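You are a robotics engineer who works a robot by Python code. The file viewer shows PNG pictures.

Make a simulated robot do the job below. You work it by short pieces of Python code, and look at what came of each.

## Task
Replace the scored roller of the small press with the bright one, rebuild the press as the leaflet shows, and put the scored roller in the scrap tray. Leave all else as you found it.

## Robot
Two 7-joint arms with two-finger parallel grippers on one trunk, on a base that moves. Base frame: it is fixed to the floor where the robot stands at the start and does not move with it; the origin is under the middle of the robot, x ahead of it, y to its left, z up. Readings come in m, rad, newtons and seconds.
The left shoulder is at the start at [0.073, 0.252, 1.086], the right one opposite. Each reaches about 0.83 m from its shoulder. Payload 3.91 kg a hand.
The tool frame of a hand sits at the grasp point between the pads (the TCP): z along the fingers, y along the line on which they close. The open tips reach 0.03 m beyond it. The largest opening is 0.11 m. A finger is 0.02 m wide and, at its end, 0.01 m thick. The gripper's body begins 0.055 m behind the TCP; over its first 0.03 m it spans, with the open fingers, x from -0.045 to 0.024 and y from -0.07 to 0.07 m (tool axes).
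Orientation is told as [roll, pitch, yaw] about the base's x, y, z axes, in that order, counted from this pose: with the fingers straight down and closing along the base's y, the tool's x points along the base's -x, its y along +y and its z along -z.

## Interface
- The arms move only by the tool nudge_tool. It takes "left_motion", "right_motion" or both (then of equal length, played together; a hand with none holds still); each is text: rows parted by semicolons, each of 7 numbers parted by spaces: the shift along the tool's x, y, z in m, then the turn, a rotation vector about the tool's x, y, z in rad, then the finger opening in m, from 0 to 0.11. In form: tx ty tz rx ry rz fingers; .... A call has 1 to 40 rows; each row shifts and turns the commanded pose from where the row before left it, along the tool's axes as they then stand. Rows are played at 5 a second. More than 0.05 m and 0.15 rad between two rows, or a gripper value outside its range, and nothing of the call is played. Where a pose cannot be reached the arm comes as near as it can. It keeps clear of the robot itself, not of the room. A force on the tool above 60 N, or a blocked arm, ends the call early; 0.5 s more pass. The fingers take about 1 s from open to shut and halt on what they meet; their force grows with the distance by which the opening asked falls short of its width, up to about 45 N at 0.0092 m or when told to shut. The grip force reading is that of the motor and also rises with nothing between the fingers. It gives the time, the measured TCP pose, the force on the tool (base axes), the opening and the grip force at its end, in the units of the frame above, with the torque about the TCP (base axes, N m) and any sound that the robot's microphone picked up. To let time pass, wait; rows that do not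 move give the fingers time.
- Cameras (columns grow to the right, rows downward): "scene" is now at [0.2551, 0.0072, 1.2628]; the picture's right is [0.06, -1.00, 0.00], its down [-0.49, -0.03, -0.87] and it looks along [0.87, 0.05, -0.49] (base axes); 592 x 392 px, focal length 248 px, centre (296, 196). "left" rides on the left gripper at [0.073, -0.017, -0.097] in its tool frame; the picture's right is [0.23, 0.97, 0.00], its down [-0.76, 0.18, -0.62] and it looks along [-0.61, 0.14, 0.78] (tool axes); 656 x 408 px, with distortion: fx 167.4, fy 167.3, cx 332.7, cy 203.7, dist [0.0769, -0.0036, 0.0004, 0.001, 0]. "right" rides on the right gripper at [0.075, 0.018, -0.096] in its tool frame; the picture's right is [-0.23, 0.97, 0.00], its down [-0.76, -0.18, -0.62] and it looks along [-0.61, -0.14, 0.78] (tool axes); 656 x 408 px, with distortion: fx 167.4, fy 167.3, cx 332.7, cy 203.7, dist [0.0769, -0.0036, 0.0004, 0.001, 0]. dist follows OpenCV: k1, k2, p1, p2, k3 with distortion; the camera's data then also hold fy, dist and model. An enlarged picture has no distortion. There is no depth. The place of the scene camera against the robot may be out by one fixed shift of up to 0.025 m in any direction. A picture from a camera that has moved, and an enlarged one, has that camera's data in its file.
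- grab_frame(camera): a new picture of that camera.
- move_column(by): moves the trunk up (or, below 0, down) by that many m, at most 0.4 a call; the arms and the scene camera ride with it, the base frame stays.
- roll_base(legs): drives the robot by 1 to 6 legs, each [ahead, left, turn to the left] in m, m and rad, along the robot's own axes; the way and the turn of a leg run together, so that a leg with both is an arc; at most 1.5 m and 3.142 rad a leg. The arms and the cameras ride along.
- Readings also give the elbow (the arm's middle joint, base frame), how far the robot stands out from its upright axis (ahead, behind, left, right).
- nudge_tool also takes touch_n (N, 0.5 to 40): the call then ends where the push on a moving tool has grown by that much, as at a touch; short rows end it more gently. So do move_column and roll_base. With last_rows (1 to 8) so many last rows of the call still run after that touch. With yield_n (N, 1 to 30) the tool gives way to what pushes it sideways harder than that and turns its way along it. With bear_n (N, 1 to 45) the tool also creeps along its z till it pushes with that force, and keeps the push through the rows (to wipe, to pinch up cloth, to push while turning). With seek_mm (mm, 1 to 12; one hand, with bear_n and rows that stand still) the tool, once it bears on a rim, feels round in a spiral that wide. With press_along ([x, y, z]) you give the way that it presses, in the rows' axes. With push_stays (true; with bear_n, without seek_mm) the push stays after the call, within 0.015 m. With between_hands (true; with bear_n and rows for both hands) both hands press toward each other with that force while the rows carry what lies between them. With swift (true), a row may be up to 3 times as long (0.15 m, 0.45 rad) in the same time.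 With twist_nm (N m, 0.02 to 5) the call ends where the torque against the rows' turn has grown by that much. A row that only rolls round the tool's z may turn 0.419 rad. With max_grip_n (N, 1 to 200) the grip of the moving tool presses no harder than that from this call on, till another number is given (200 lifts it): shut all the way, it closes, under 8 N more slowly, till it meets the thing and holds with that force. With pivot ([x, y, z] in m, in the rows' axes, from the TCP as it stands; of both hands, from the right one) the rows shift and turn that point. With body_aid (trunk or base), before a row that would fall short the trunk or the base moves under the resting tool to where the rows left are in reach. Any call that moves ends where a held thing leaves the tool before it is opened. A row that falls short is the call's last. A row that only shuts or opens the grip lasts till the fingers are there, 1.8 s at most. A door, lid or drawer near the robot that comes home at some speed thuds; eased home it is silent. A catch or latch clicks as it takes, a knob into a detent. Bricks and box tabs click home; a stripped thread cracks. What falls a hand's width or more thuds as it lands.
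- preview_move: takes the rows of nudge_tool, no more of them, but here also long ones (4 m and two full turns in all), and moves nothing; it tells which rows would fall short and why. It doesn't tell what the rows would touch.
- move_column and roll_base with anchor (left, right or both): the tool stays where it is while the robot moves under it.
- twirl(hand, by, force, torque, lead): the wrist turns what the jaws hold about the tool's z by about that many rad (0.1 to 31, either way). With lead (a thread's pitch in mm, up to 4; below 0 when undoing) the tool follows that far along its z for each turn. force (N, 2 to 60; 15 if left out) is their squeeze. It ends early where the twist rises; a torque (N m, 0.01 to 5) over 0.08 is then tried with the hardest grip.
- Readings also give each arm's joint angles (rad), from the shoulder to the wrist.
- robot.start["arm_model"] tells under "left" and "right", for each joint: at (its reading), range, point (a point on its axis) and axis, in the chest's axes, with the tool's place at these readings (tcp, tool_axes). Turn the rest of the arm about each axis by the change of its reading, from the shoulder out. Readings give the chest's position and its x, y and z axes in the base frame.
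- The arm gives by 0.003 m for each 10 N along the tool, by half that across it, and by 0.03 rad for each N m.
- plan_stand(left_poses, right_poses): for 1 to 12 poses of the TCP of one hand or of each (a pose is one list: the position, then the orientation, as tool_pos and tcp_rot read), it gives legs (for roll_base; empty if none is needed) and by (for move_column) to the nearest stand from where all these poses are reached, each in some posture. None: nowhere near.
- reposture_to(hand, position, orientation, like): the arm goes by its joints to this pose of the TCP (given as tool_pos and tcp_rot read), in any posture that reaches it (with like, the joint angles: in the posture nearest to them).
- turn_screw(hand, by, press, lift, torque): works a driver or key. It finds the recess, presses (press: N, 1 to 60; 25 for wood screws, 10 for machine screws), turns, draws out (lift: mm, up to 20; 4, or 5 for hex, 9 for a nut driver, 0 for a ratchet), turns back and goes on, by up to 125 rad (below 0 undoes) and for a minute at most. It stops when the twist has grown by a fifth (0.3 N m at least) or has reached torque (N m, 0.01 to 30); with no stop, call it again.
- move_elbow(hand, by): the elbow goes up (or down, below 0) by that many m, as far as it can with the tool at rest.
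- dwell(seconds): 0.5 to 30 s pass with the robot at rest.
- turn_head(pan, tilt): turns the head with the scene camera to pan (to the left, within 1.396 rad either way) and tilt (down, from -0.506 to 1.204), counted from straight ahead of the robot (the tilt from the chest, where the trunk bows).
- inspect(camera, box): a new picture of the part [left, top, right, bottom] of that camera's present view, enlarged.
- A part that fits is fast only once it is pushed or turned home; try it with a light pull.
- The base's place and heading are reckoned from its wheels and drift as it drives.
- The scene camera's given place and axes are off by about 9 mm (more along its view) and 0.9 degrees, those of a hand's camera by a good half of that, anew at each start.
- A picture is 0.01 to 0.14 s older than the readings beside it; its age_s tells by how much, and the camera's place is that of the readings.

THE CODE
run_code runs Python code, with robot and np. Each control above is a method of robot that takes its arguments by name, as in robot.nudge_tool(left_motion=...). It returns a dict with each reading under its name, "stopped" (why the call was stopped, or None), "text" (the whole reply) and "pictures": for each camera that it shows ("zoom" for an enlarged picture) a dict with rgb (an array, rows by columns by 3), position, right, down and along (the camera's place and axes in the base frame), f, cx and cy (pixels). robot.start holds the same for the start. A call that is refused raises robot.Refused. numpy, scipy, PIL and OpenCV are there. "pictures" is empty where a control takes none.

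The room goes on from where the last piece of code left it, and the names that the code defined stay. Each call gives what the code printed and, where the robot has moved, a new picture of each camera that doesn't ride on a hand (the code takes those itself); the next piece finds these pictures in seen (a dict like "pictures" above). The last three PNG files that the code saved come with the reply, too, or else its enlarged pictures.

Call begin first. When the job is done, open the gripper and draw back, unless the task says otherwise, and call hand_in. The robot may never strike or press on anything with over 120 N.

Request:
begin()

```text
The code runs in /workdir/runs/start0.
clock: 0.0
left_tool_pos: [0.3467, 0.1159, 1.0901]
left_tcp_rot: [0.001, 0.0, 0.0]
left_ft_force: [-0.6, 1.2, 0.1]
left_torque: [0.02, 0.01, 0.01]
left_gripper_width: 0.1101
left_grip_force: 0.1
left_joint angles: [2.354, 0.553, -1.162, 2.135, 2.058, -1.892, 1.705]
left_elbow: [0.361, 0.405, 1.1693]
right_tool_pos: [0.3405, -0.1344, 1.1644]
right_tcp_rot: [0.0, 0.0, 0.001]
right_ft_force: [-1.0, 0.1, -1.1]
right_torque: [-0.03, 0.04, -0.01]
right_gripper_width: 0.1101
right_grip_force: 0.1
right_joint angles: [2.484, 0.559, -1.079, 2.002, -0.934, 2.011, -1.47]
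right_elbow: [0.3441, -0.4047, 1.2058]
trunk travel left (down, up): [-0.35, 0.164]
robot x, y, heading: [-0.0026, 0.0005, 0.002]
stands out: [0.432, 0.306, 0.476, 0.48]
chest position: [0.0571, -0.0005, 1.0954]
chest axes: [[0.8595, 0.0, -0.5112], [0.0, 1.0, 0.0], [0.5112, 0.0, 0.8595]]
head pan, tilt: [0.059, 0.517]
at 0 s; pictures: scene
```

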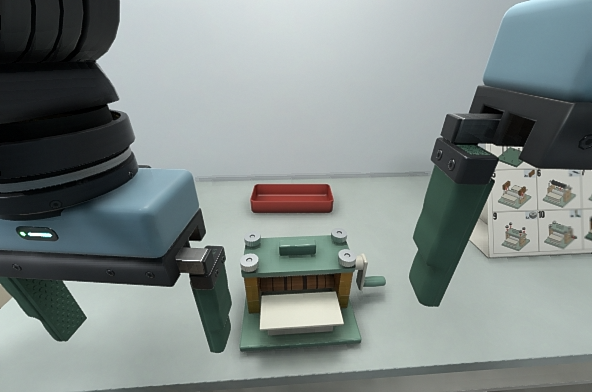

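```python
import numpy as np, cv2
from PIL import Image
print(robot.start.keys())
print(robot.start['arm_model'])
for c in ['left','right']:
    r=robot.grab_frame(camera=c)
    p=r['pictures'][c]
    print({k:v for k,v in p.items() if k!='rgb'})
    Image.fromarray(p['rgb']).save(c+'.png')
r=robot.inspect(camera='scene',box=[220,200,400,360])
print(r['text'])
Image.fromarray(r['pictures']['zoom']['rgb']).save('z.png')
```

```text
dict_keys(['stopped', 'text', 'clock', 'left_tool_pos', 'left_tcp_rot', 'left_ft_force', 'left_torque', 'left_gripper_width', 'left_grip_force', 'left_joint angles', 'left_elbow', 'right_tool_pos', 'right_tcp_rot', 'right_ft_force', 'right_torque', 'right_gripper_width', 'right_grip_force', 'right_joint angles', 'right_elbow', 'trunk travel left (down, up)', 'robot x, y, heading', 'stands out', 'chest position', 'chest axes', 'head pan, tilt', 'pictures', 'arm_model'])
{'left': {'at': [2.35375, 0.55362, -1.16152, 2.13401, 2.05809, -1.89141, 1.70466], 'range': [[-1.15192, 2.96706], [-0.40143, 2.56563], [-2.56563, 2.56563], [0.03491, 2.51327], [-2.86234, 2.86234], [-2.00713, 2.00713], [-3.00197, 3.00197]], 'point': [[0.02, 0.182, 0.0], [0.02, 0.252, 0.0], [0.0802, 0.3045, 0.0599], [0.2225, 0.4036, 0.2183], [0.2122, 0.312, 0.2638], [0.1558, 0.1155, 0.3068], [0.1839, 0.1155, 0.2595]], 'axis': [[0.0, -1.0, 0.0], [-0.7053, 0.0, 0.7089], [-0.603, -0.5258, -0.6], [0.7954, -0.3384, -0.5028], [0.2701, 0.9406, -0.2058], [-0.8519, 0.1338, -0.5064], [-0.511, -0.0001, 0.8596]], 'slides': [False, False, False, False, False, False, False], 'tcp': [0.2529, 0.1155, 0.1434], 'tool_axes': [[-0.8596, 0.0003, -0.511], [0.0002, 1.0, 0.0003], [0.511, 0.0001, -0.8596]]}, 'right': {'at': [2.48308, 0.5592, -1.07809, 2.00259, -0.9341, 2.00992, -1.46887], 'range': [[-1.15192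, 2.96706], [-0.40143, 2.56563], [-2.56563, 2.56563], [0.03491, 2.51327], [-2.86234, 2.86234], [-2.00713, 2.00713], [-3.00197, 3.00197]], 'point': [[0.02, -0.182, 0.0], [0.02, -0.252, 0.0], [0.0718, -0.305, 0.0669], [0.19, -0.4061, 0.2429], [0.1738, -0.3227, 0.3007], [0.1118, -0.1346, 0.3671], [0.1399, -0.1346, 0.3199]], 'axis': [[0.0, -1.0, 0.0], [0.7909, 0.0, -0.612], [0.5188, -0.5305, 0.6704], [-0.8504, -0.401, 0.3407], [-0.2971, 0.9003, 0.3181], [-0.8548, -0.1023, -0.5088], [0.5115, 0.0001, -0.8593]], 'slides': [False, False, False, False, False, False, False], 'tcp': [0.2089, -0.1346, 0.2039], 'tool_axes': [[-0.8593, -0.0006, -0.5115], [-0.0006, 1.0, -0.0002], [0.5115, 0.0001, -0.8593]]}}
{'position': array([0.2753, 0.0979, 1.1871]), 'right': array([-2.281e-01,  9.736e-01,  2.000e-04]), 'down': array([0.7612, 0.1783, 0.6235]), 'along': array([ 0.6071,  0.1423, -0.7818]), 'f': 167.4, 'cx': 332.7, 'cy': 203.7, 'fy': 167.3, 'dist': array([ 0.0769, -0.0036,  0.0004,  0.001 ,  0.    ]), 'model': 'radial', 'age_s': 0.051}
{'position': array([ 0.2635, -0.1186,  1.2603]), 'right': array([2.262e-01, 9.741e-01, 3.000e-04]), 'down': array([ 0.7618, -0.1771,  0.6232]), 'along': array([ 0.6071, -0.1407, -0.782 ]), 'f': 167.4, 'cx': 332.7, 'cy': 203.7, 'fy': 167.3, 'dist': array([ 0.0769, -0.0036,  0.0004,  0.001 ,  0.    ]), 'model': 'radial', 'age_s': 0.04}
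2.45 times; it has an f, cx and cy of its own
at 0 s; pictures: left.png, right.png, z.png
```

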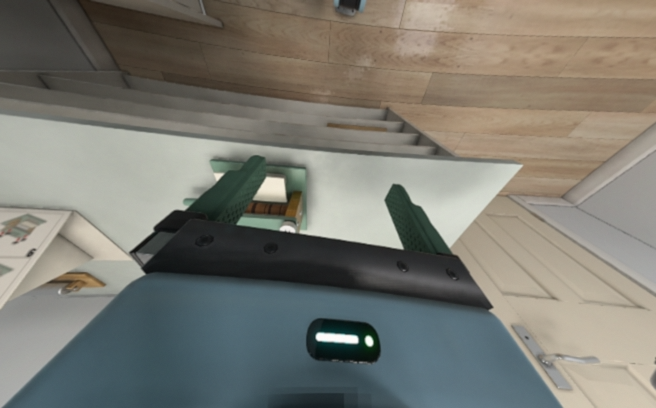

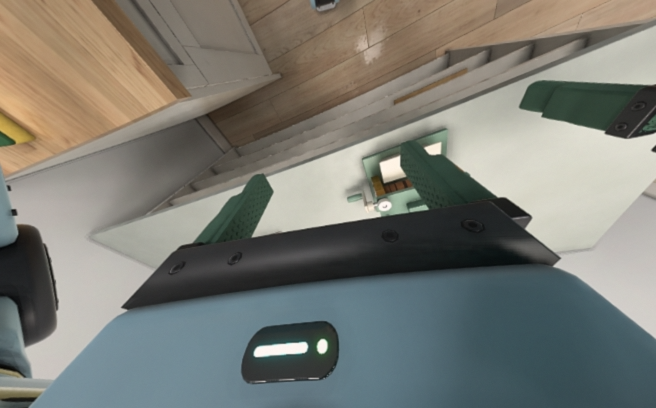

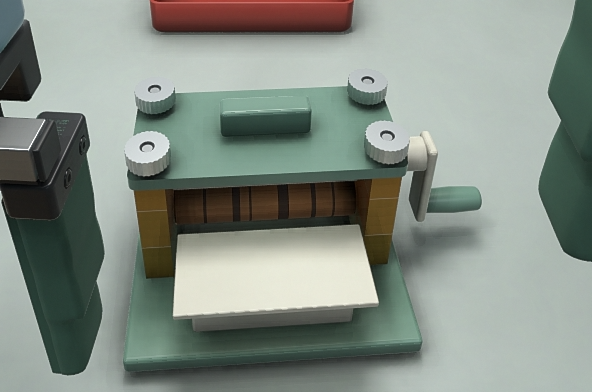

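```python
from scipy.spatial.transform import Rotation as Rot
R0=np.diag([-1.,1,-1])
def rpy2R(rpy): return Rot.from_euler('xyz',rpy).as_matrix()@R0
def R2rpy(R): return Rot.from_matrix(R@R0.T).as_euler('xyz')
S={'last':robot.start}
CMD={}
def upd(r):
    if 'left_tool_pos' in r: S['last']=r
    return r
def pose(h):
    r=S['last']; return np.array(r[h+'_tool_pos']), rpy2R(r[h+'_tcp_rot'])
GR={'left':0.11,'right':0.11}
def mkrows(p0,Ra,p1,Rb,g,step=0.04,astep=0.12,n=None):
    d=np.linalg.norm(p1-p0); rv=Rot.from_matrix(Ra.T@Rb).as_rotvec(); a=np.linalg.norm(rv)
    if n is None: n=max(1,int(np.ceil(d/step-1e-9)),int(np.ceil(a/astep-1e-9)))
    rows=[];Rc=Ra.copy()
    for i in range(n):
        t=Rc.T@((p1-p0)/n)
        rows.append(list(t)+list(rv/n)+[g]); Rc=Rc@Rot.from_rotvec(rv/n).as_matrix()
    return rows
def fmt(rows): return '; '.join(' '.join('%.5f'%v for v in r) for r in rows)
def st(r,h):
    print(h,'pos',np.round(r[h+'_tool_pos'],4),'rot',np.round(r[h+'_tcp_rot'],3),'F',r[h+'_ft_force'],'T',r[h+'_torque'],'w',r[h+'_gripper_width'],'gf',r[h+'_grip_force'],'stop',r['stopped'])
def goto(h,p=None,rpy=None,g=None,R=None,step=0.04,astep=0.12,hold=0,quiet=False,**kw):
    p0,Ra=pose(h)
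    p1=p0 if p is None else np.array(p,float)
    Rb=R if R is not None else (Ra if rpy is None else rpy2R(rpy))
    if g is not None: GR[h]=g
    rows=mkrows(p0,Ra,p1,Rb,GR[h],step,astep)+[[0]*6+[GR[h]]]*hold
    r=upd(robot.nudge_tool(**{h+'_motion':fmt(rows)},**kw))
    if not quiet: st(r,h)
    return r
def save(pic,name): Image.fromarray(pic['rgb']).save(name+'.png')
def zoom(cam,box,name='z'):
    r=robot.inspect(camera=cam,box=[int(b) for b in box]); p=r['pictures']['zoom']; save(p,name); return p
def grab(cam,name=None):
    p=robot.grab_frame(camera=cam)['pictures'][cam]
    if name: save(p,name)
    return p
r=goto('left',[0.30,0.36,1.15],[0,0,0]); print(r['text'])
r=goto('right',[0.25,-0.42,1.2],[0,0,0]); print(r['text'])
```

```text
left pos [0.3051 0.3323 1.1426] rot [-0.007  0.003 -0.002] F [-0.3, -0.4, -0.3] T [0.01, 0.0, 0.02] w 0.1101 gf 0.0 stop None
clock: 1.9
left_tool_pos: [0.3051, 0.3323, 1.1426]
left_tcp_rot: [-0.007, 0.003, -0.002]
left_ft_force: [-0.3, -0.4, -0.3]
left_torque: [0.01, 0.0, 0.02]
left_gripper_width: 0.1101
left_grip_force: 0.0
left_joint angles: [2.969, 1.264, -1.616, 2.182, 2.283, -2.014, 1.082]
left_elbow: [0.158, 0.5615, 1.1801]
left hand out of reach, approached as far as the arm can: row 7 (row 7: joint 1, 6 at its end (1 is at the shoulder); short by 0.026 m and 0.0 rad)
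right_tool_pos: [0.3408, -0.1347, 1.1645]
right_tcp_rot: [0.0, 0.0, 0.001]
right_ft_force: [0.1, 0.6, 0.8]
right_torque: [0.01, 0.01, -0.02]
right_gripper_width: 0.1101
right_grip_force: 0.0
right_joint angles: [2.491, 0.557, -1.075, 1.997, -0.93, 2.014, -1.468]
right_elbow: [0.3428, -0.4079, 1.2052]
left joints allow a turn about the tool's z of: [4.014, -1.92]
trunk travel left (down, up): [-0.35, 0.164]
robot x, y, heading: [-0.0026, 0.0005, 0.002]
stands out: [0.42, 0.307, 0.628, 0.479]
chest position: [0.0559, 0.0003, 1.094]
chest axes: [[0.8578, 0.0001, -0.514], [0.0, 1.0, 0.0002], [0.514, -0.0002, 0.8578]]
head pan, tilt: [0.059, 0.517]
right pos [ 0.2903 -0.287   1.1812] rot [0.002 0.    0.002] F [-0.1, -1.2, -1.0] T [0.01, 0.05, -0.05] w 0.1101 gf 0.0 stop None
clock: 3.4
left_tool_pos: [0.3056, 0.3324, 1.143]
left_tcp_rot: [-0.007, 0.003, -0.002]
left_ft_force: [0.0, 0.3, 1.0]
left_torque: [0.0, 0.03, -0.01]
left_gripper_width: 0.1101
left_grip_force: 0.0
left_joint angles: [2.962, 1.262, -1.616, 2.187, 2.278, -2.011, 1.082]
left_elbow: [0.1578, 0.5592, 1.183]
right_tool_pos: [0.2903, -0.287, 1.1812]
right_tcp_rot: [0.002, 0.0, 0.002]
right_ft_force: [-0.1, -1.2, -1.0]
right_torque: [0.01, 0.05, -0.05]
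right_gripper_width: 0.1101
right_grip_force: 0.0
right_joint angles: [2.951, 1.105, -1.478, 2.142, -0.726, 2.014, -1.885]
right_elbow: [0.1878, -0.538, 1.2201]
right hand out of reach, approached as far as the arm can: row 5 (row 5: joint 1, 6 at its end (1 is at the shoulder); short by 0.028 m and 0.0 rad)
right joints allow a turn about the tool's z of: [4.887, -1.047]
trunk travel left (down, up): [-0.35, 0.164]
robot x, y, heading: [-0.0025, 0.0006, 0.002]
stands out: [0.356, 0.306, 0.628, 0.603]
chest position: [0.056, 0.0009, 1.097]
chest axes: [[0.8593, -0.0001, -0.5115], [-0.0001, 1.0, -0.0003], [0.5115, 0.0003, 0.8593]]
head pan, tilt: [0.059, 0.517]
at 3 s; pictures: scene
```

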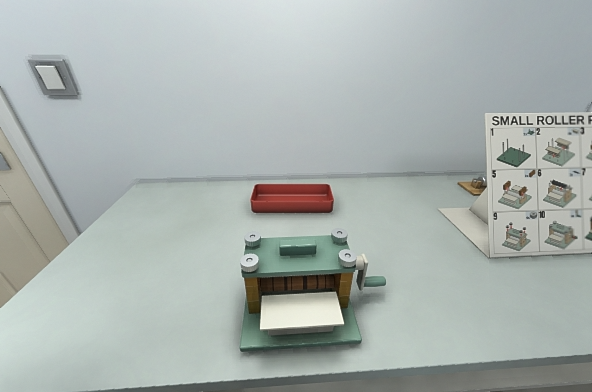

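```python
r=upd(robot.turn_head(pan=-0.65,tilt=0.45)); 
p=grab('scene','s'); print({k:v for k,v in p.items() if k!='rgb'})
```

```text
{'position': array([ 0.2323, -0.076 ,  1.271 ]), 'right': array([-0.6033, -0.7975,  0.    ]), 'down': array([-0.3474,  0.2628, -0.9001]), 'along': array([ 0.7179, -0.543 , -0.4356]), 'f': 247.5, 'cx': 296.0, 'cy': 196.0, 'age_s': 0.028}
at 5 s; pictures: scene, s.png
```

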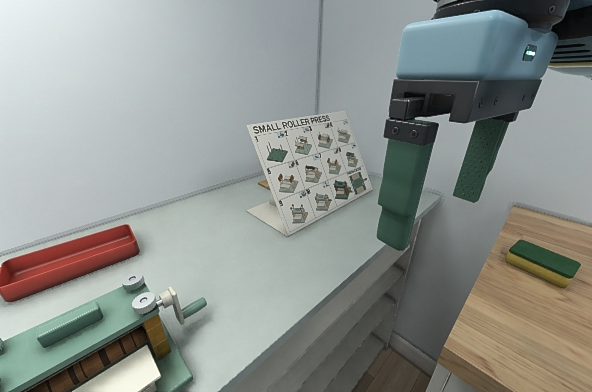

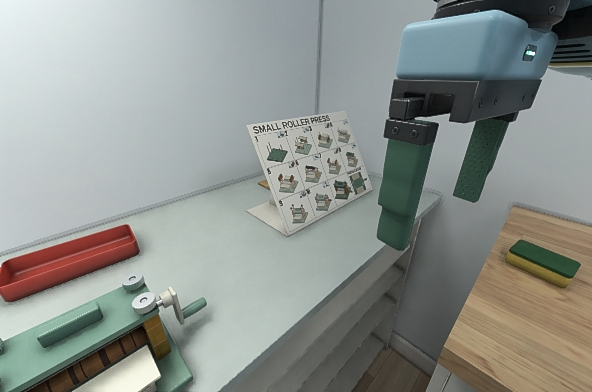

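```python
zoom('scene',[240,105,380,240],'z1')
zoom('scene',[250,120,330,180],'z2')
zoom('scene',[305,120,385,180],'z3')
```

```text
at 5 s; pictures: z1.png, z2.png, z3.png
```

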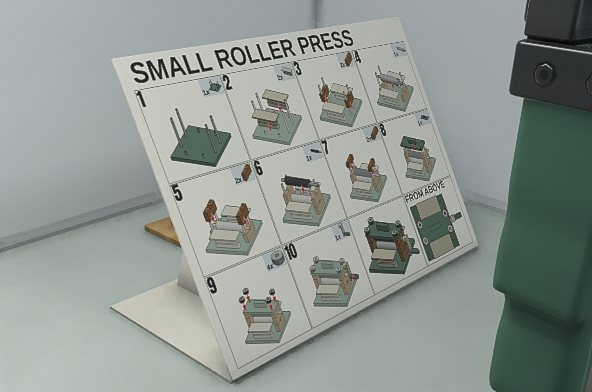

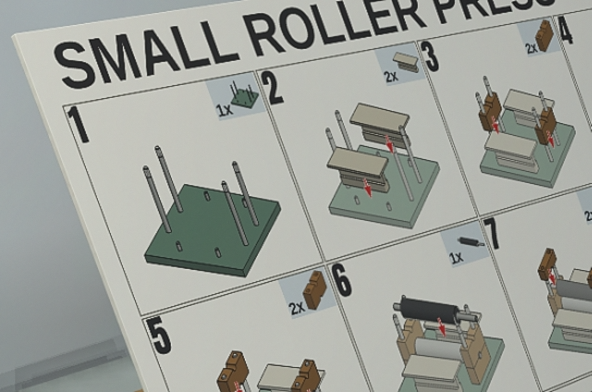

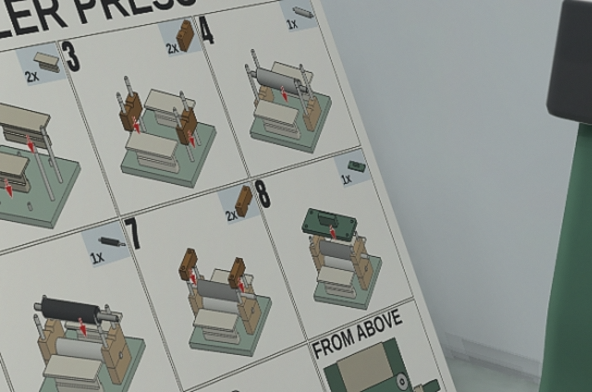

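```python
base=grab('scene')
def ray(p,u,v):
    if 'dist' in p and np.any(p['dist']):
        K=np.array([[p['f'],0,p['cx']],[0,p.get('fy',p['f']),p['cy']],[0,0,1]])
        x,y=cv2.undistortPointsIter(np.array([[[u,v]]],float),K,np.array(p['dist']),None,None,(3,100,1e-9))[0,0]
    else: x=(u-p['cx'])/p['f']; y=(v-p['cy'])/p.get('fy',p['f'])
    d=np.array(p['along'])+x*np.array(p['right'])+y*np.array(p['down']); return np.array(p['position']),d/np.linalg.norm(d)
def proj(p,P):
    P=np.atleast_2d(P)-np.array(p['position']); z=P@p['along']; x=P@p['right']/z; y=P@p['down']/z
    if 'dist' in p and np.any(p['dist']):
        k1,k2,p1,p2,k3=p['dist']; r2=x*x+y*y; s=1+k1*r2+k2*r2**2+k3*r2**3
        x,y=x*s+2*p1*x*y+p2*(r2+2*x*x), y*s+p1*(r2+2*y*y)+2*p2*x*y
    return np.c_[p['f']*x+p['cx'],p.get('fy',p['f'])*y+p['cy']]
def atz(p,u,v,z):
    o,d=ray(p,u,v); return o+d*(z-o[2])/d[2]
def tri(obs):
    A=np.zeros((3,3));b=np.zeros(3);L=[]
    for p,u,v in obs:
        o,d=ray(p,u,v); M=np.eye(3)-np.outer(d,d); A+=M;b+=M@o; L.append((o,M))
    X=np.linalg.solve(A,b); return X,[round(float(np.linalg.norm(M@(X-o))),4) for o,M in L]
z1=zoom('scene',[240,105,380,240],'z1')
print({k:v for k,v in z1.items() if k!='rgb'},z1['rgb'].shape)
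corn=[(111,58),(400,17),(478,248),(232,383)]
cs=np.array([proj(base,ray(z1,*c)[0]+ray(z1,*c)[1])[0] for c in corn]); print(cs)
W,H=2000,1500
Hm=cv2.getPerspectiveTransform(np.float32([[0,0],[W,0],[W,H],[0,H]]),np.float32(cs))
out=np.zeros((H,W,3),np.uint8)
for i in range(3):
  for j in range(4):
    x0,x1=j*W//4,(j+1)*W//4; y0,y1=i*H//3,(i+1)*H//3
    c=cv2.perspectiveTransform(np.float32([[[x0,y0],[x1,y0],[x1,y1],[x0,y1]]]),Hm)[0]
    lo=c.min(0)-2;hi=c.max(0)+2
    z=robot.inspect(camera='scene',box=[int(lo[0]),int(lo[1]),int(hi[0]+1),int(hi[1]+1)])['pictures']['zoom']
    xx,yy=np.meshgrid(np.arange(x0,x1),np.arange(y0,y1))
    q=cv2.perspectiveTransform(np.float32(np.c_[xx.ravel(),yy.ravel()])[None],Hm)[0]
    D=base['along']+np.outer((q[:,0]-base['cx'])/base['f'],base['right'])+np.outer((q[:,1]-base['cy'])/base['f'],base['down'])
    uv=proj(z,z['position']+D).astype(np.float32)
    out[y0:y1,x0:x1]=cv2.remap(z['rgb'],uv[:,0].reshape(xx.shape),uv[:,1].reshape(xx.shape),cv2.INTER_CUBIC)
Image.fromarray(out).save('leaf.png')
```

```text
{'position': array([ 0.2323, -0.076 ,  1.271 ]), 'right': array([-0.6033, -0.7975,  0.    ]), 'down': array([-0.3474,  0.2628, -0.9001]), 'along': array([ 0.7179, -0.543 , -0.4356]), 'f': 718.6, 'cx': 255.3, 'cy': 264.2, 'age_s': 0.028} (392, 592, 3)
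[[246.2843817  124.98123953]
 [345.82118774 110.85906952]
 [372.68735683 190.41702057]
 [287.9586784  236.91137307]]
at 5 s; pictures: z1.png, leaf.png
```

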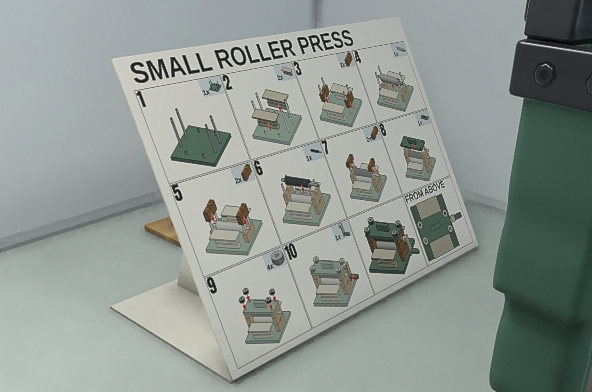

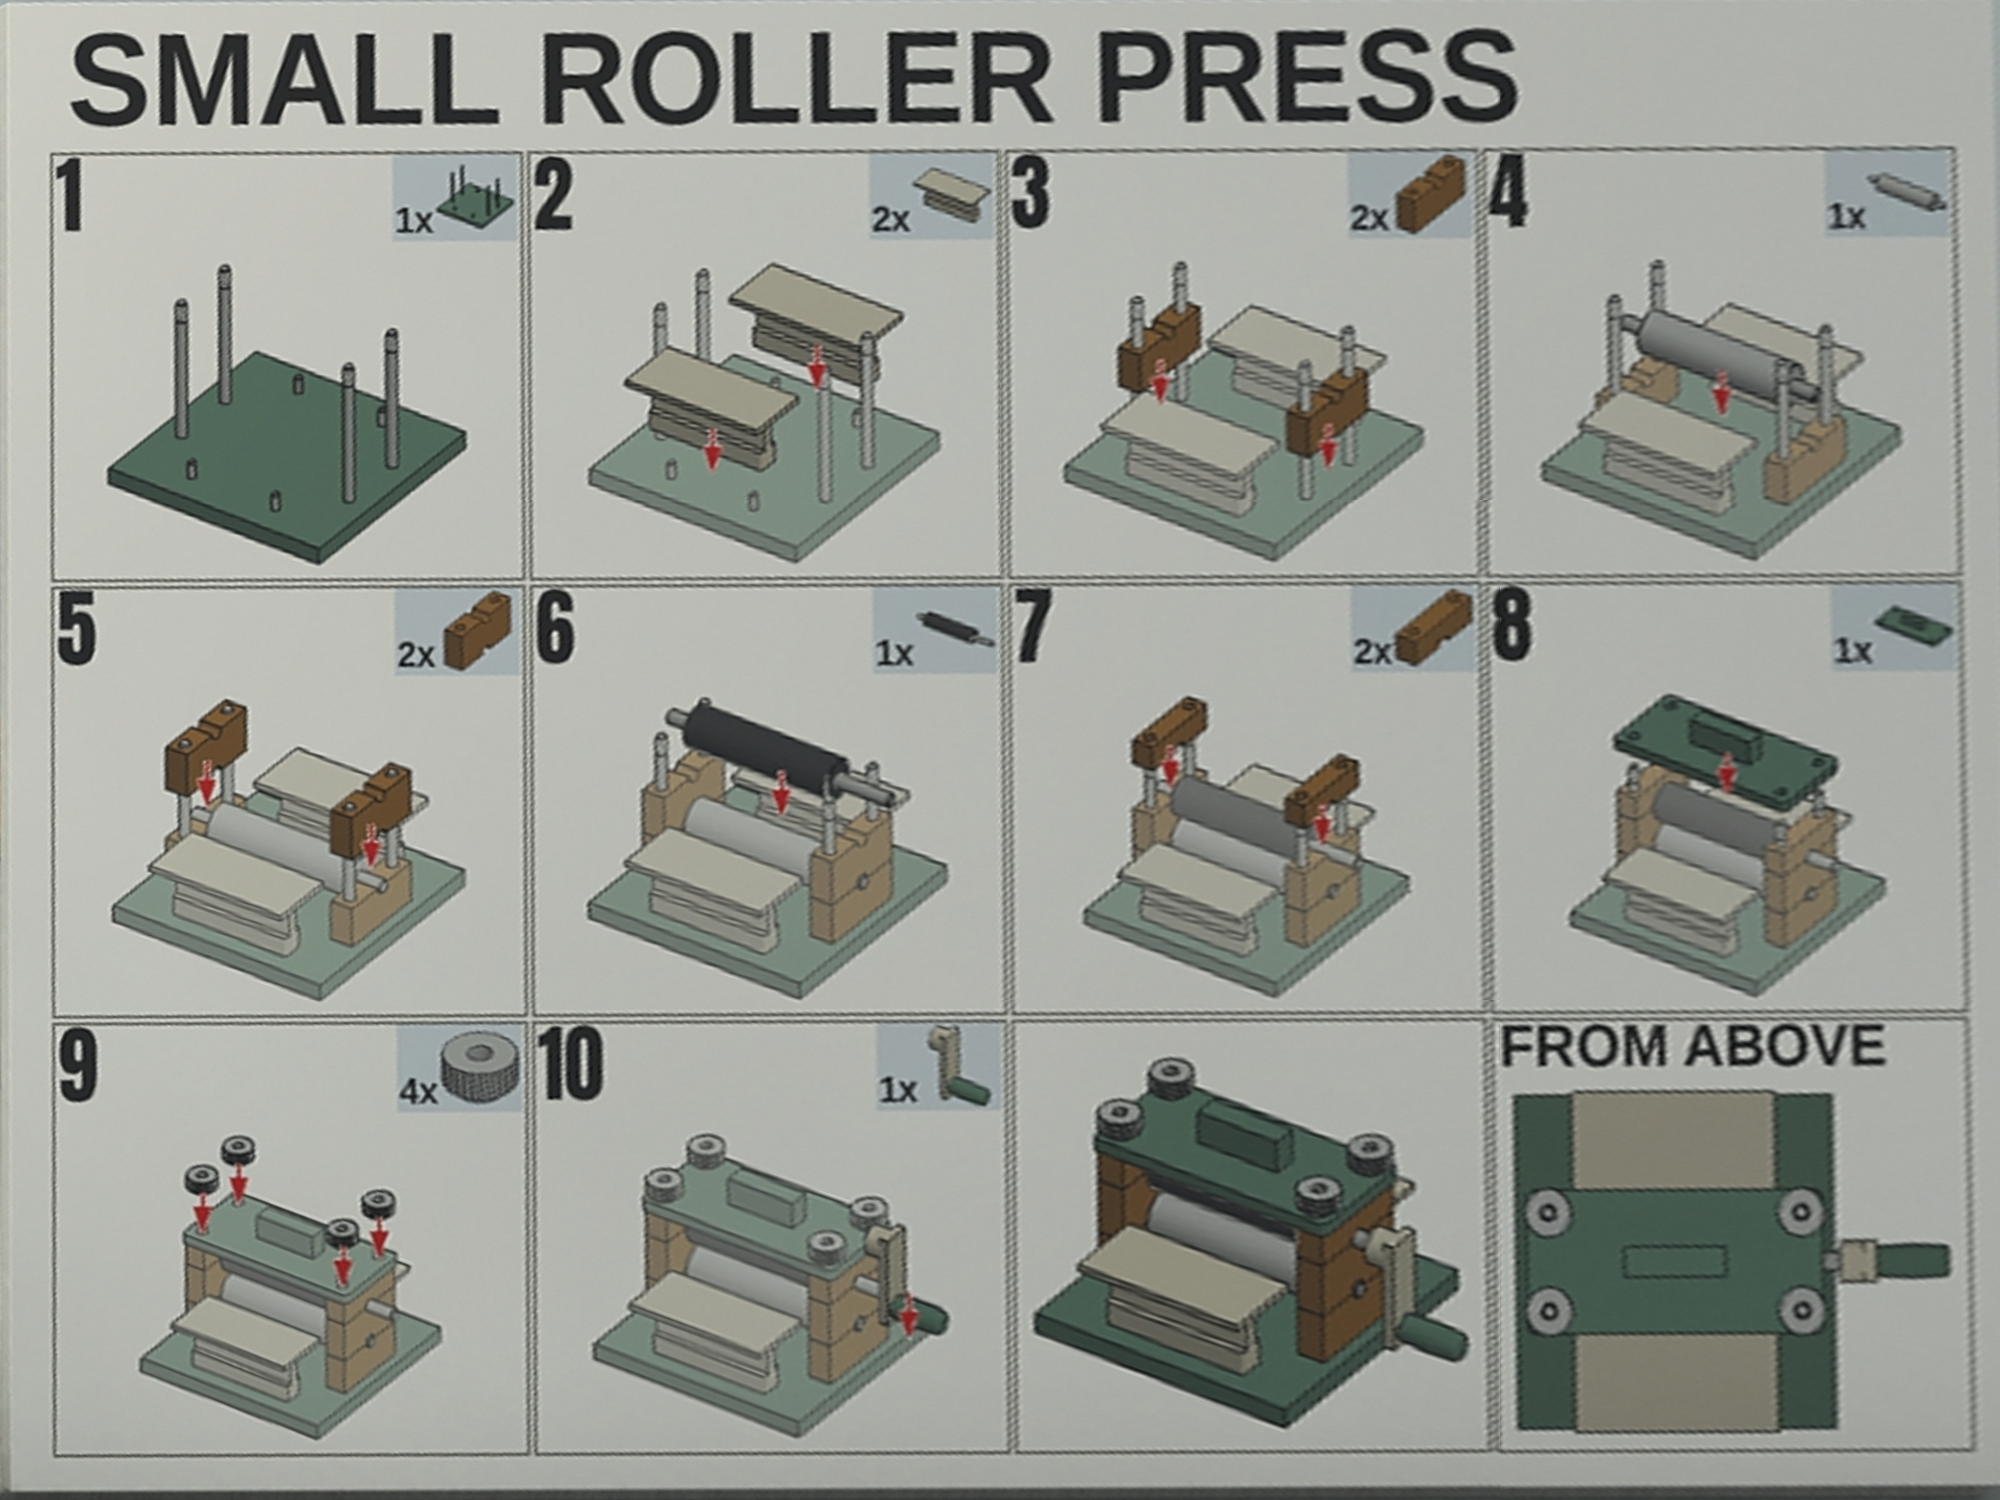

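```python
r=upd(robot.turn_head(pan=0.7,tilt=0.5)); grab('scene','s1')
r=upd(robot.turn_head(pan=-0.1,tilt=0.5)); p=grab('scene','s2')
zoom('scene',[380,140,480,230],'z2')
```

```text
at 8 s; pictures: scene, s1.png, s2.png, z2.png
```

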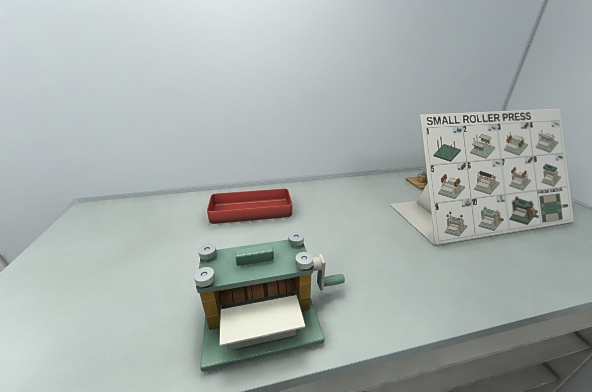

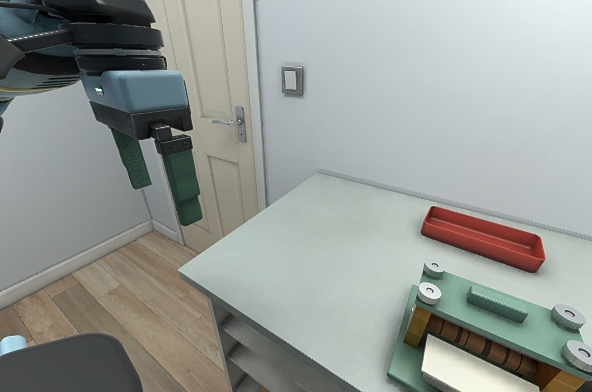

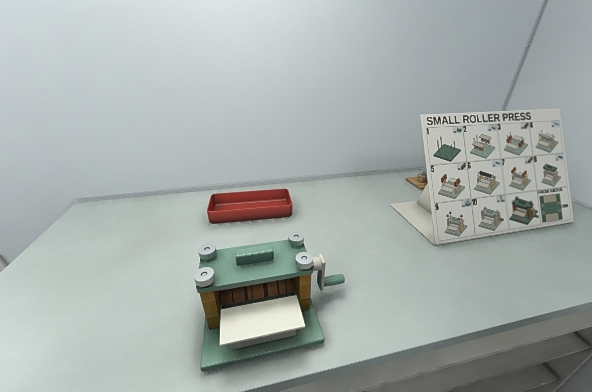

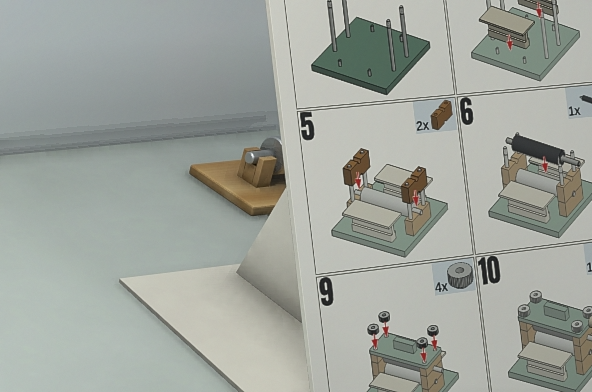

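```python
r=upd(robot.turn_head(pan=0.0,tilt=0.6))
sA=zoom('scene',[190,170,390,340],'z1')
r=goto('right',[0.42,-0.14,1.17],[0,0,0])
hA=grab('right','h1')
r=goto('right',[0.50,-0.02,1.17],[0,0,0])
hB=grab('right','h2')
```

```text
right pos [ 0.4209 -0.1385  1.1691] rot [0.    0.002 0.001] F [0.4, 0.4, -0.2] T [-0.02, 0.03, -0.01] w 0.1101 gf 0.1 stop None
right pos [ 0.5021 -0.0236  1.1742] rot [0.002 0.002 0.001] F [-0.3, -0.2, 0.0] T [0.02, -0.01, 0.0] w 0.1101 gf 0.1 stop None
at 12 s; pictures: scene, z1.png, h1.png, h2.png
```

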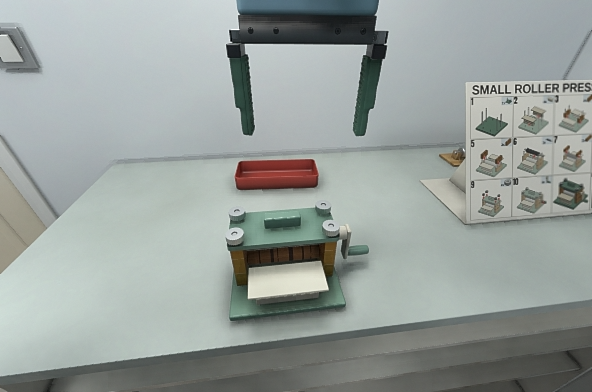

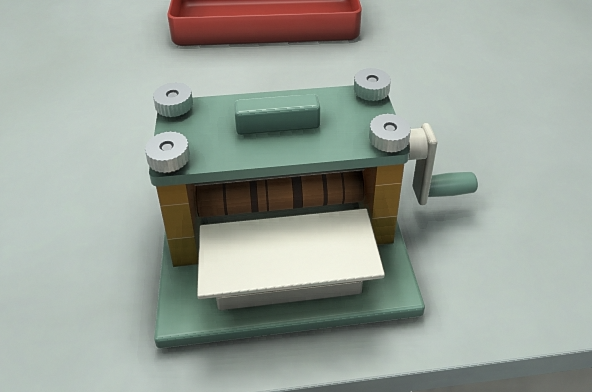

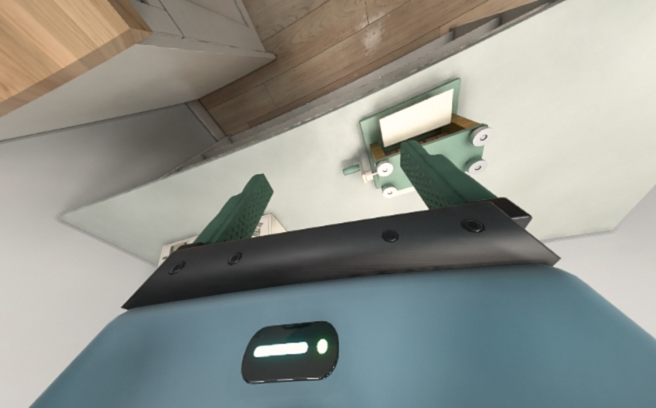

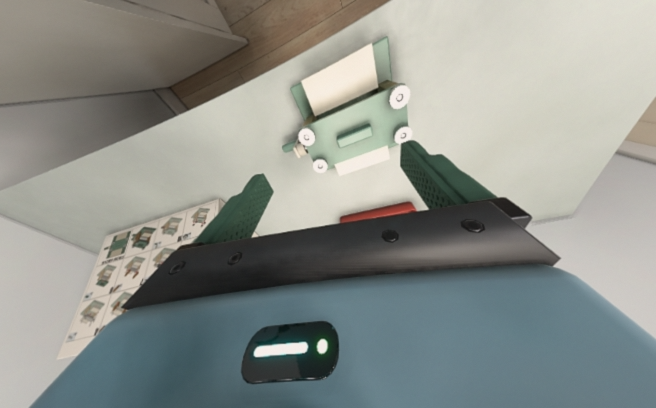

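```python
for n,a,b,c in [('NR',(385,169),(306,135),(390,127)),('FR',(389,191),(320,165),(372,78)),('NL',(483,135),(400,96),(167,147)),('FL',(478,166),(403,134),(172,95)),('baseNL',(460,78),(387,37),(154,340)),('baseNR',(360,122),(291,87),(425,308))]:
    print(n,tri([(hA,*a),(hB,*b)]),tri([(hA,*a),(hB,*b),(sA,*c)]))
zB=zoom('right',[270,30,430,190],'z1')
```

```text
NR (array([ 0.49508821, -0.0637433 ,  1.00085422]), [0.0007, 0.0007]) (array([ 0.48836047, -0.05734091,  1.03174374]), [0.0151, 0.0017, 0.0156])
FR (array([ 0.54929073, -0.05698512,  0.9940782 ]), [0.0005, 0.0005]) (array([ 0.53463601, -0.05127991,  1.03048658]), [0.0163, 0.0013, 0.0164])
NL (array([0.4787013 , 0.07681447, 0.9936096 ]), [0.0006, 0.0006]) (array([0.47145297, 0.06622488, 1.03105435]), [0.0151, 0.001, 0.0154])
FL (array([0.52842288, 0.08150187, 0.99843854]), [0.0005, 0.0005]) (array([0.51661903, 0.07220078, 1.03181896]), [0.0138, 0.0015, 0.0151])
baseNL (array([0.41633761, 0.08343138, 0.89325446]), [0.0004, 0.0004]) (array([0.41733643, 0.07425953, 0.93717408]), [0.0154, 0.0015, 0.0162])
baseNR (array([ 0.43932438, -0.08622773,  0.89351347]), [0.0012, 0.0012]) (array([ 0.43823825, -0.0786094 ,  0.93613035]), [0.0147, 0.0024, 0.014])
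at 12 s; pictures: z1.png
```

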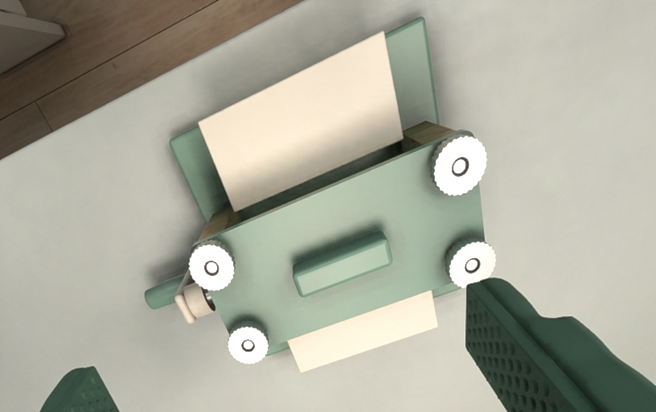

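```python
r=upd(robot.move_column(by=0.15)); print(r['text'])
r=upd(robot.turn_head(pan=-0.6,tilt=0.6)); sR=grab('scene','s1')
r=upd(robot.turn_head(pan=-1.2,tilt=0.9)); sR2=grab('scene','s2')
r=upd(robot.turn_head(pan=0,tilt=1.2)); sR3=grab('scene','s3')
```

```text
clock: 14.6
left_tool_pos: [0.3076, 0.3359, 1.2914]
left_tcp_rot: [-0.004, 0.005, -0.001]
left_ft_force: [-0.2, -0.6, 0.0]
left_torque: [0.0, -0.02, -0.02]
left_gripper_width: 0.1101
left_grip_force: 0.1
left_joint angles: [2.398, 1.194, -1.513, 2.056, 2.126, -2.007, 0.997]
left_elbow: [0.1412, 0.5532, 1.3367]
right_tool_pos: [0.5036, -0.021, 1.3214]
right_tcp_rot: [0.002, -0.001, 0.001]
right_ft_force: [0.0, 0.6, 1.0]
right_torque: [0.02, -0.01, 0.01]
right_gripper_width: 0.1101
right_grip_force: 0.2
right_joint angles: [2.171, 0.042, -1.367, 0.932, -1.354, 1.977, -2.166]
right_elbow: [0.3225, -0.2379, 1.3837]
trunk travel left (down, up): [-0.5, 0.014]
robot x, y, heading: [-0.0025, 0.0005, 0.002]
stands out: [0.555, 0.28, 0.619, 0.313]
chest position: [-0.0007, 0.0004, 1.2482]
chest axes: [[0.981, -0.0001, -0.1941], [0.0001, 1.0, -0.0001], [0.1941, 0.0001, 0.981]]
head pan, tilt: [-0.002, 0.6]
at 19 s; pictures: scene, s1.png, s2.png, s3.png
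```

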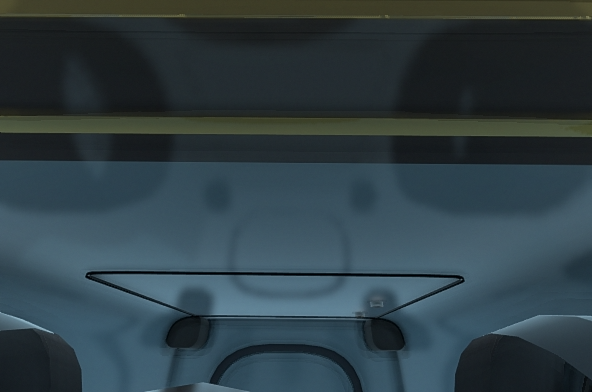

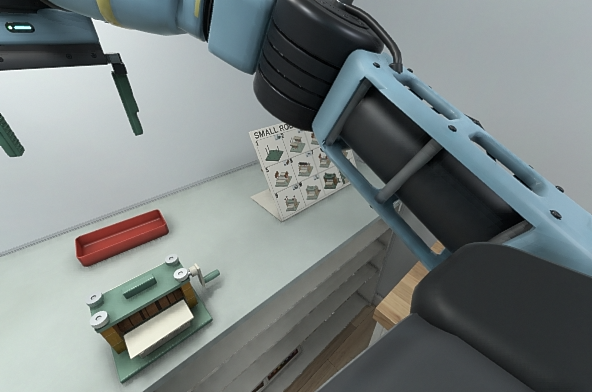

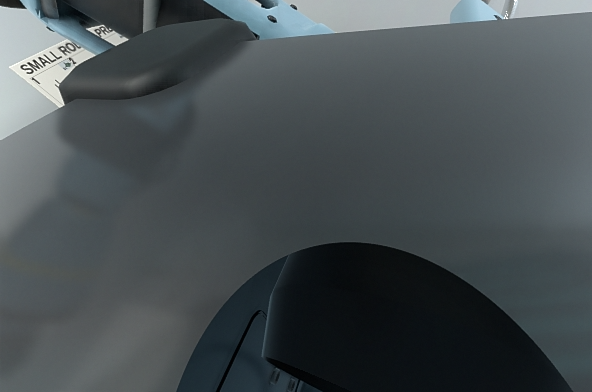

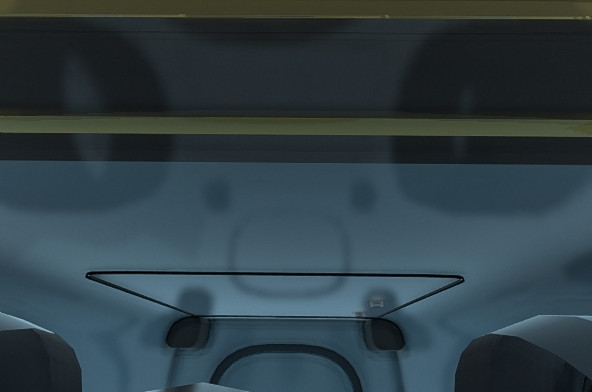

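```python
r=upd(robot.turn_head(pan=-0.3,tilt=0.55))
r=goto('right',[0.55,-0.35,1.30],[0,-0.5,0]); print([l for l in r['text'].split('\n') if 'reach' in l])
hC=grab('right','h1')
r=goto('right',[0.60,-0.55,1.30],[0,-0.5,0]); print([l for l in r['text'].split('\n') if 'reach' in l])
hD=grab('right','h2')
```

```text
right pos [ 0.5525 -0.3509  1.2998] rot [-0.006 -0.5    0.005] F [-0.5, -0.8, -0.7] T [-0.01, -0.02, 0.01] w 0.1101 gf 0.0 stop None
[]
right pos [ 0.583  -0.4991  1.3007] rot [-0.004 -0.494 -0.003] F [-0.1, 1.1, 1.1] T [-0.04, 0.03, -0.03] w 0.1101 gf 0.0 stop None
['right hand out of reach, approached as far as the arm can: row 5 (row 5: joint 7 at its end (1 is at the shoulder); short by 0.02 m and 0.0 rad)']
at 24 s; pictures: scene, h1.png, h2.png
```

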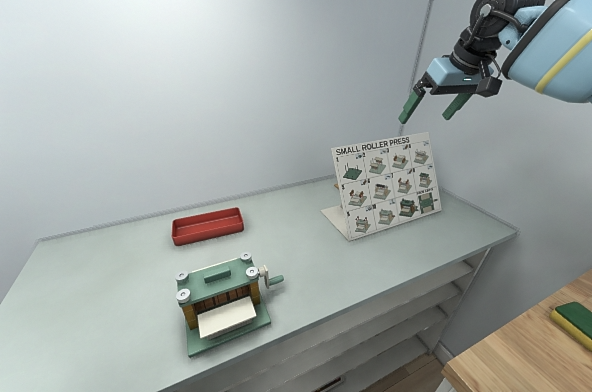

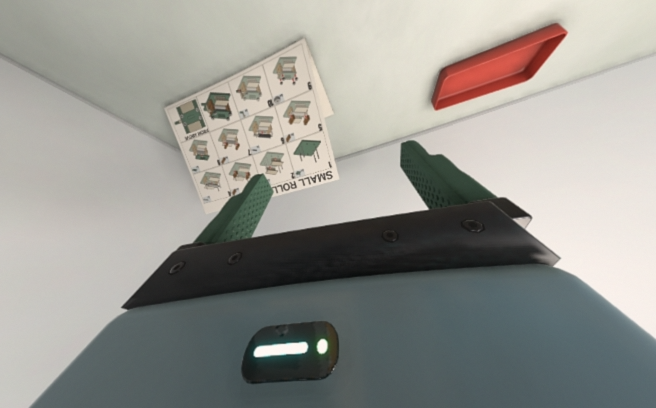

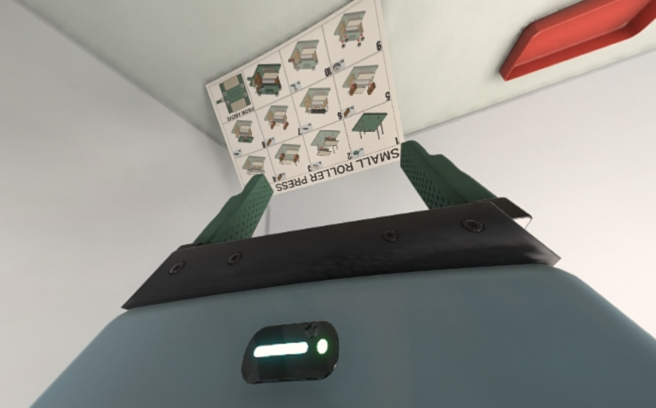

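```python
print('TL',tri([(hC,339,179),(hD,406,163)]))
print('BR',tri([(hC,165,106),(hD,205,84)]))
print('cell1 plate corner',tri([(hC,320,141),(hD,387,113)]))
ZT=0.883
for n,uv in [('BL',(305,37)),('BR',(165,106)),('footback',(334,114)),('tray a',(435,105)),('tray b',(566,30))]: print(n,atz(hC,*uv,ZT))
sc=seen['scene']
for n,uv in [('BL',(349,240)),('BR',(441,210)),('footback',(320,210)),('table corner NR',(519,230)),('table FL',(38,240)),('front edge',(160,391)),('back',(320,179)),('wood corner',(443,368)),('baseNL',(187,357))]: print('scene',n,atz(sc,*uv,ZT))
p=grab('scene'); print(p['position'])
z2=None
r=goto('right',[0.68,-0.25,1.25],[0,-0.5,-0.5]); print([l for l in r['text'].split('\n') if 'reach' in l]); print(r['right_joint angles'])
hE=grab('right','h1')
```

```text
TL (array([ 0.80232078, -0.3648586 ,  1.13450381]), [0.0064, 0.0064])
BR (array([ 0.71025548, -0.82077031,  0.84221991]), [0.0002, 0.0002])
cell1 plate corner (array([ 0.74182355, -0.39190461,  1.05378164]), [0.001, 0.001])
BL [ 0.63553834 -0.3807599   0.883     ]
BR [ 0.68876939 -0.78143768  0.883     ]
footback [ 0.82078848 -0.35513391  0.883     ]
tray a [ 0.88686861 -0.04514573  0.883     ]
tray b [0.78670317 0.17441217 0.883     ]
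scene BL [ 0.6868824  -0.38724949  0.883     ]
scene BR [ 0.73758567 -0.81259735  0.883     ]
scene footback [ 0.87716314 -0.36070567  0.883     ]
scene table corner NR [ 0.55851441 -0.97808362  0.883     ]
scene table FL [0.99051792 0.59557167 0.883     ]
scene front edge [0.41396102 0.14642167 0.883     ]
scene back [ 1.12037792 -0.45851675  0.883     ]
scene wood corner [ 0.28896165 -0.38838979  0.883     ]
scene baseNL [0.46191456 0.10200664 0.883     ]
[ 0.1442 -0.0358  1.4348]
right pos [ 0.6792 -0.2478  1.2473] rot [ 0.007 -0.498 -0.505] F [0.3, 0.3, -0.2] T [-0.03, 0.05, 0.01] w 0.1101 gf 0.2 stop None
[]
[2.049, 0.318, -1.63, 0.827, -1.803, 1.513, -2.15]
at 27 s; pictures: scene, h1.png
```

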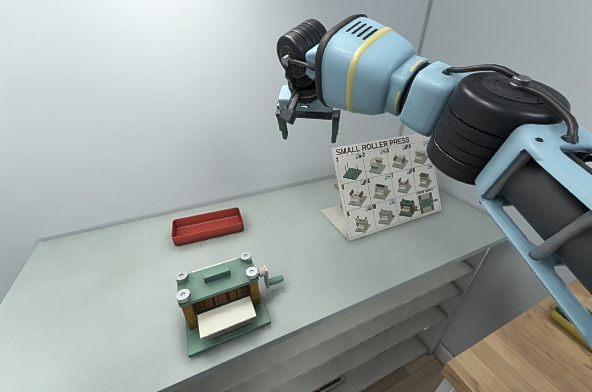

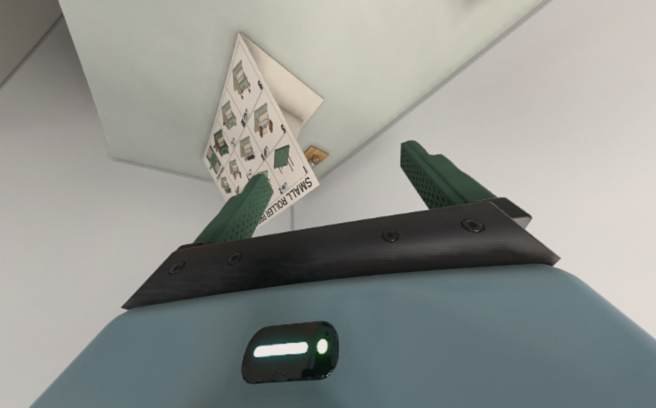

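```python
zE=zoom('right',[280,120,360,190],'z1')
for n,uv in [('BL',(240,32)),('footback',(325,99)),('cradle a',(311,145)),('cradle b',(330,154)),('wall',(350,163)),('wall2',(548,0)),('corner',(108,158))]: print(n,atz(hE,*uv,ZT))
print('BL',tri([(hC,305,37),(hE,240,32)]))
print('foot',tri([(hC,334,114),(hE,325,99)]))
print('TL',tri([(hC,339,179),(hE,319,183)]))
print(r['text'])
```

```text
BL [ 0.64318707 -0.37386928  0.883     ]
footback [ 0.82776667 -0.34497804  0.883     ]
cradle a [ 0.90738171 -0.48315594  0.883     ]
cradle b [ 0.98833915 -0.46913662  0.883     ]
wall [ 1.08961925 -0.44994424  0.883     ]
wall2 [0.98885669 0.03408922 0.883     ]
corner [ 0.52796218 -0.93423526  0.883     ]
BL (array([ 0.64534115, -0.38351016,  0.8613782 ]), [0.0008, 0.0008])
foot (array([ 0.84427719, -0.35654757,  0.85432913]), [0.0001, 0.0001])
TL (array([ 0.79768059, -0.36484593,  1.12883168]), [0.0009, 0.0009])
clock: 26.8
left_tool_pos: [0.3044, 0.3353, 1.2922]
left_tcp_rot: [-0.005, 0.001, -0.001]
left_ft_force: [-1.2, -0.3, -0.1]
left_torque: [0.01, 0.0, -0.02]
left_gripper_width: 0.1101
left_grip_force: 0.1
left_joint angles: [2.36, 1.194, -1.494, 2.058, 2.114, -2.007, 0.997]
left_elbow: [0.1361, 0.5492, 1.3395]
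right_tool_pos: [0.6792, -0.2478, 1.2473]
right_tcp_rot: [0.007, -0.498, -0.505]
right_ft_force: [0.3, 0.3, -0.2]
right_torque: [-0.03, 0.05, 0.01]
right_gripper_width: 0.1101
right_grip_force: 0.2
right_joint angles: [2.049, 0.318, -1.63, 0.827, -1.803, 1.513, -2.15]
right_elbow: [0.3255, -0.3267, 1.3421]
right joints allow a turn about the tool's z of: [5.236, -0.873]
trunk travel left (down, up): [-0.5, 0.014]
robot x, y, heading: [-0.0026, 0.0005, 0.002]
stands out: [0.73, 0.28, 0.619, 0.395]
chest position: [-0.0053, -0.0004, 1.2527]
chest axes: [[0.9841, 0.0, -0.1776], [0.0, 1.0, 0.0002], [0.1776, -0.0002, 0.9841]]
head pan, tilt: [-0.3, 0.55]
at 27 s; pictures: z1.png
```

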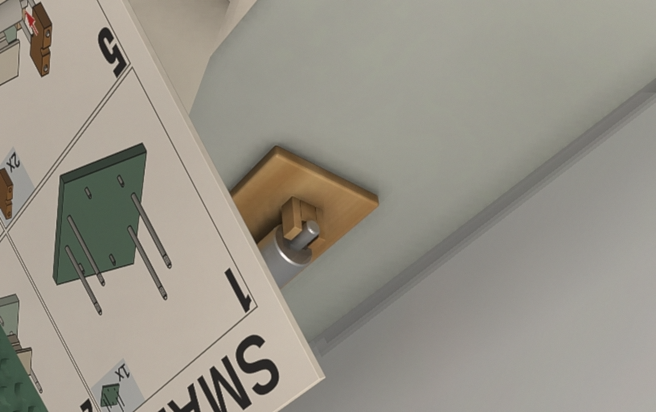

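```python
def reach(r):
    l=[l for l in r['text'].split('\n') if 'reach' in l or 'sound' in l or 'heard' in l]
    if l: print(l)
r=goto('right',[0.45,-0.25,1.25],[0,0,0]); reach(r)
hF=grab('right','h1')
r=goto('right',[0.36,-0.30,1.18],[0,0.5,0.3]); reach(r)
hG=grab('right','h2')
print(robot.plan_stand(right_poses=[[0.97,-0.58,0.91,0,0,0]])) 
print(robot.plan_stand(right_poses=[[0.97,-0.58,0.91,0,-0.8,-1.0]])) 
```

```text
right pos [ 0.4543 -0.2514  1.2521] rot [ 0.001 -0.006 -0.005] F [0.9, 0.9, 0.6] T [-0.02, -0.01, 0.01] w 0.1101 gf 0.1 stop None
right pos [ 0.3581 -0.3004  1.1805] rot [0.003 0.499 0.299] F [-0.4, -1.0, -0.1] T [0.01, -0.01, 0.01] w 0.1101 gf 0.0 stop None
{'stopped': None, 'text': 'legs: None\nby: None', 'legs': None, 'by': None, 'pictures': {}}
{'stopped': None, 'text': 'legs: [[0.15, -0.15, 0.0], [0.0, 0.0, 0.524]]\nby: -0.2', 'legs': [[0.15, -0.15, 0.0], [0.0, 0.0, 0.524]], 'by': -0.2, 'pictures': {}}
at 30 s; pictures: scene, h1.png, h2.png
```

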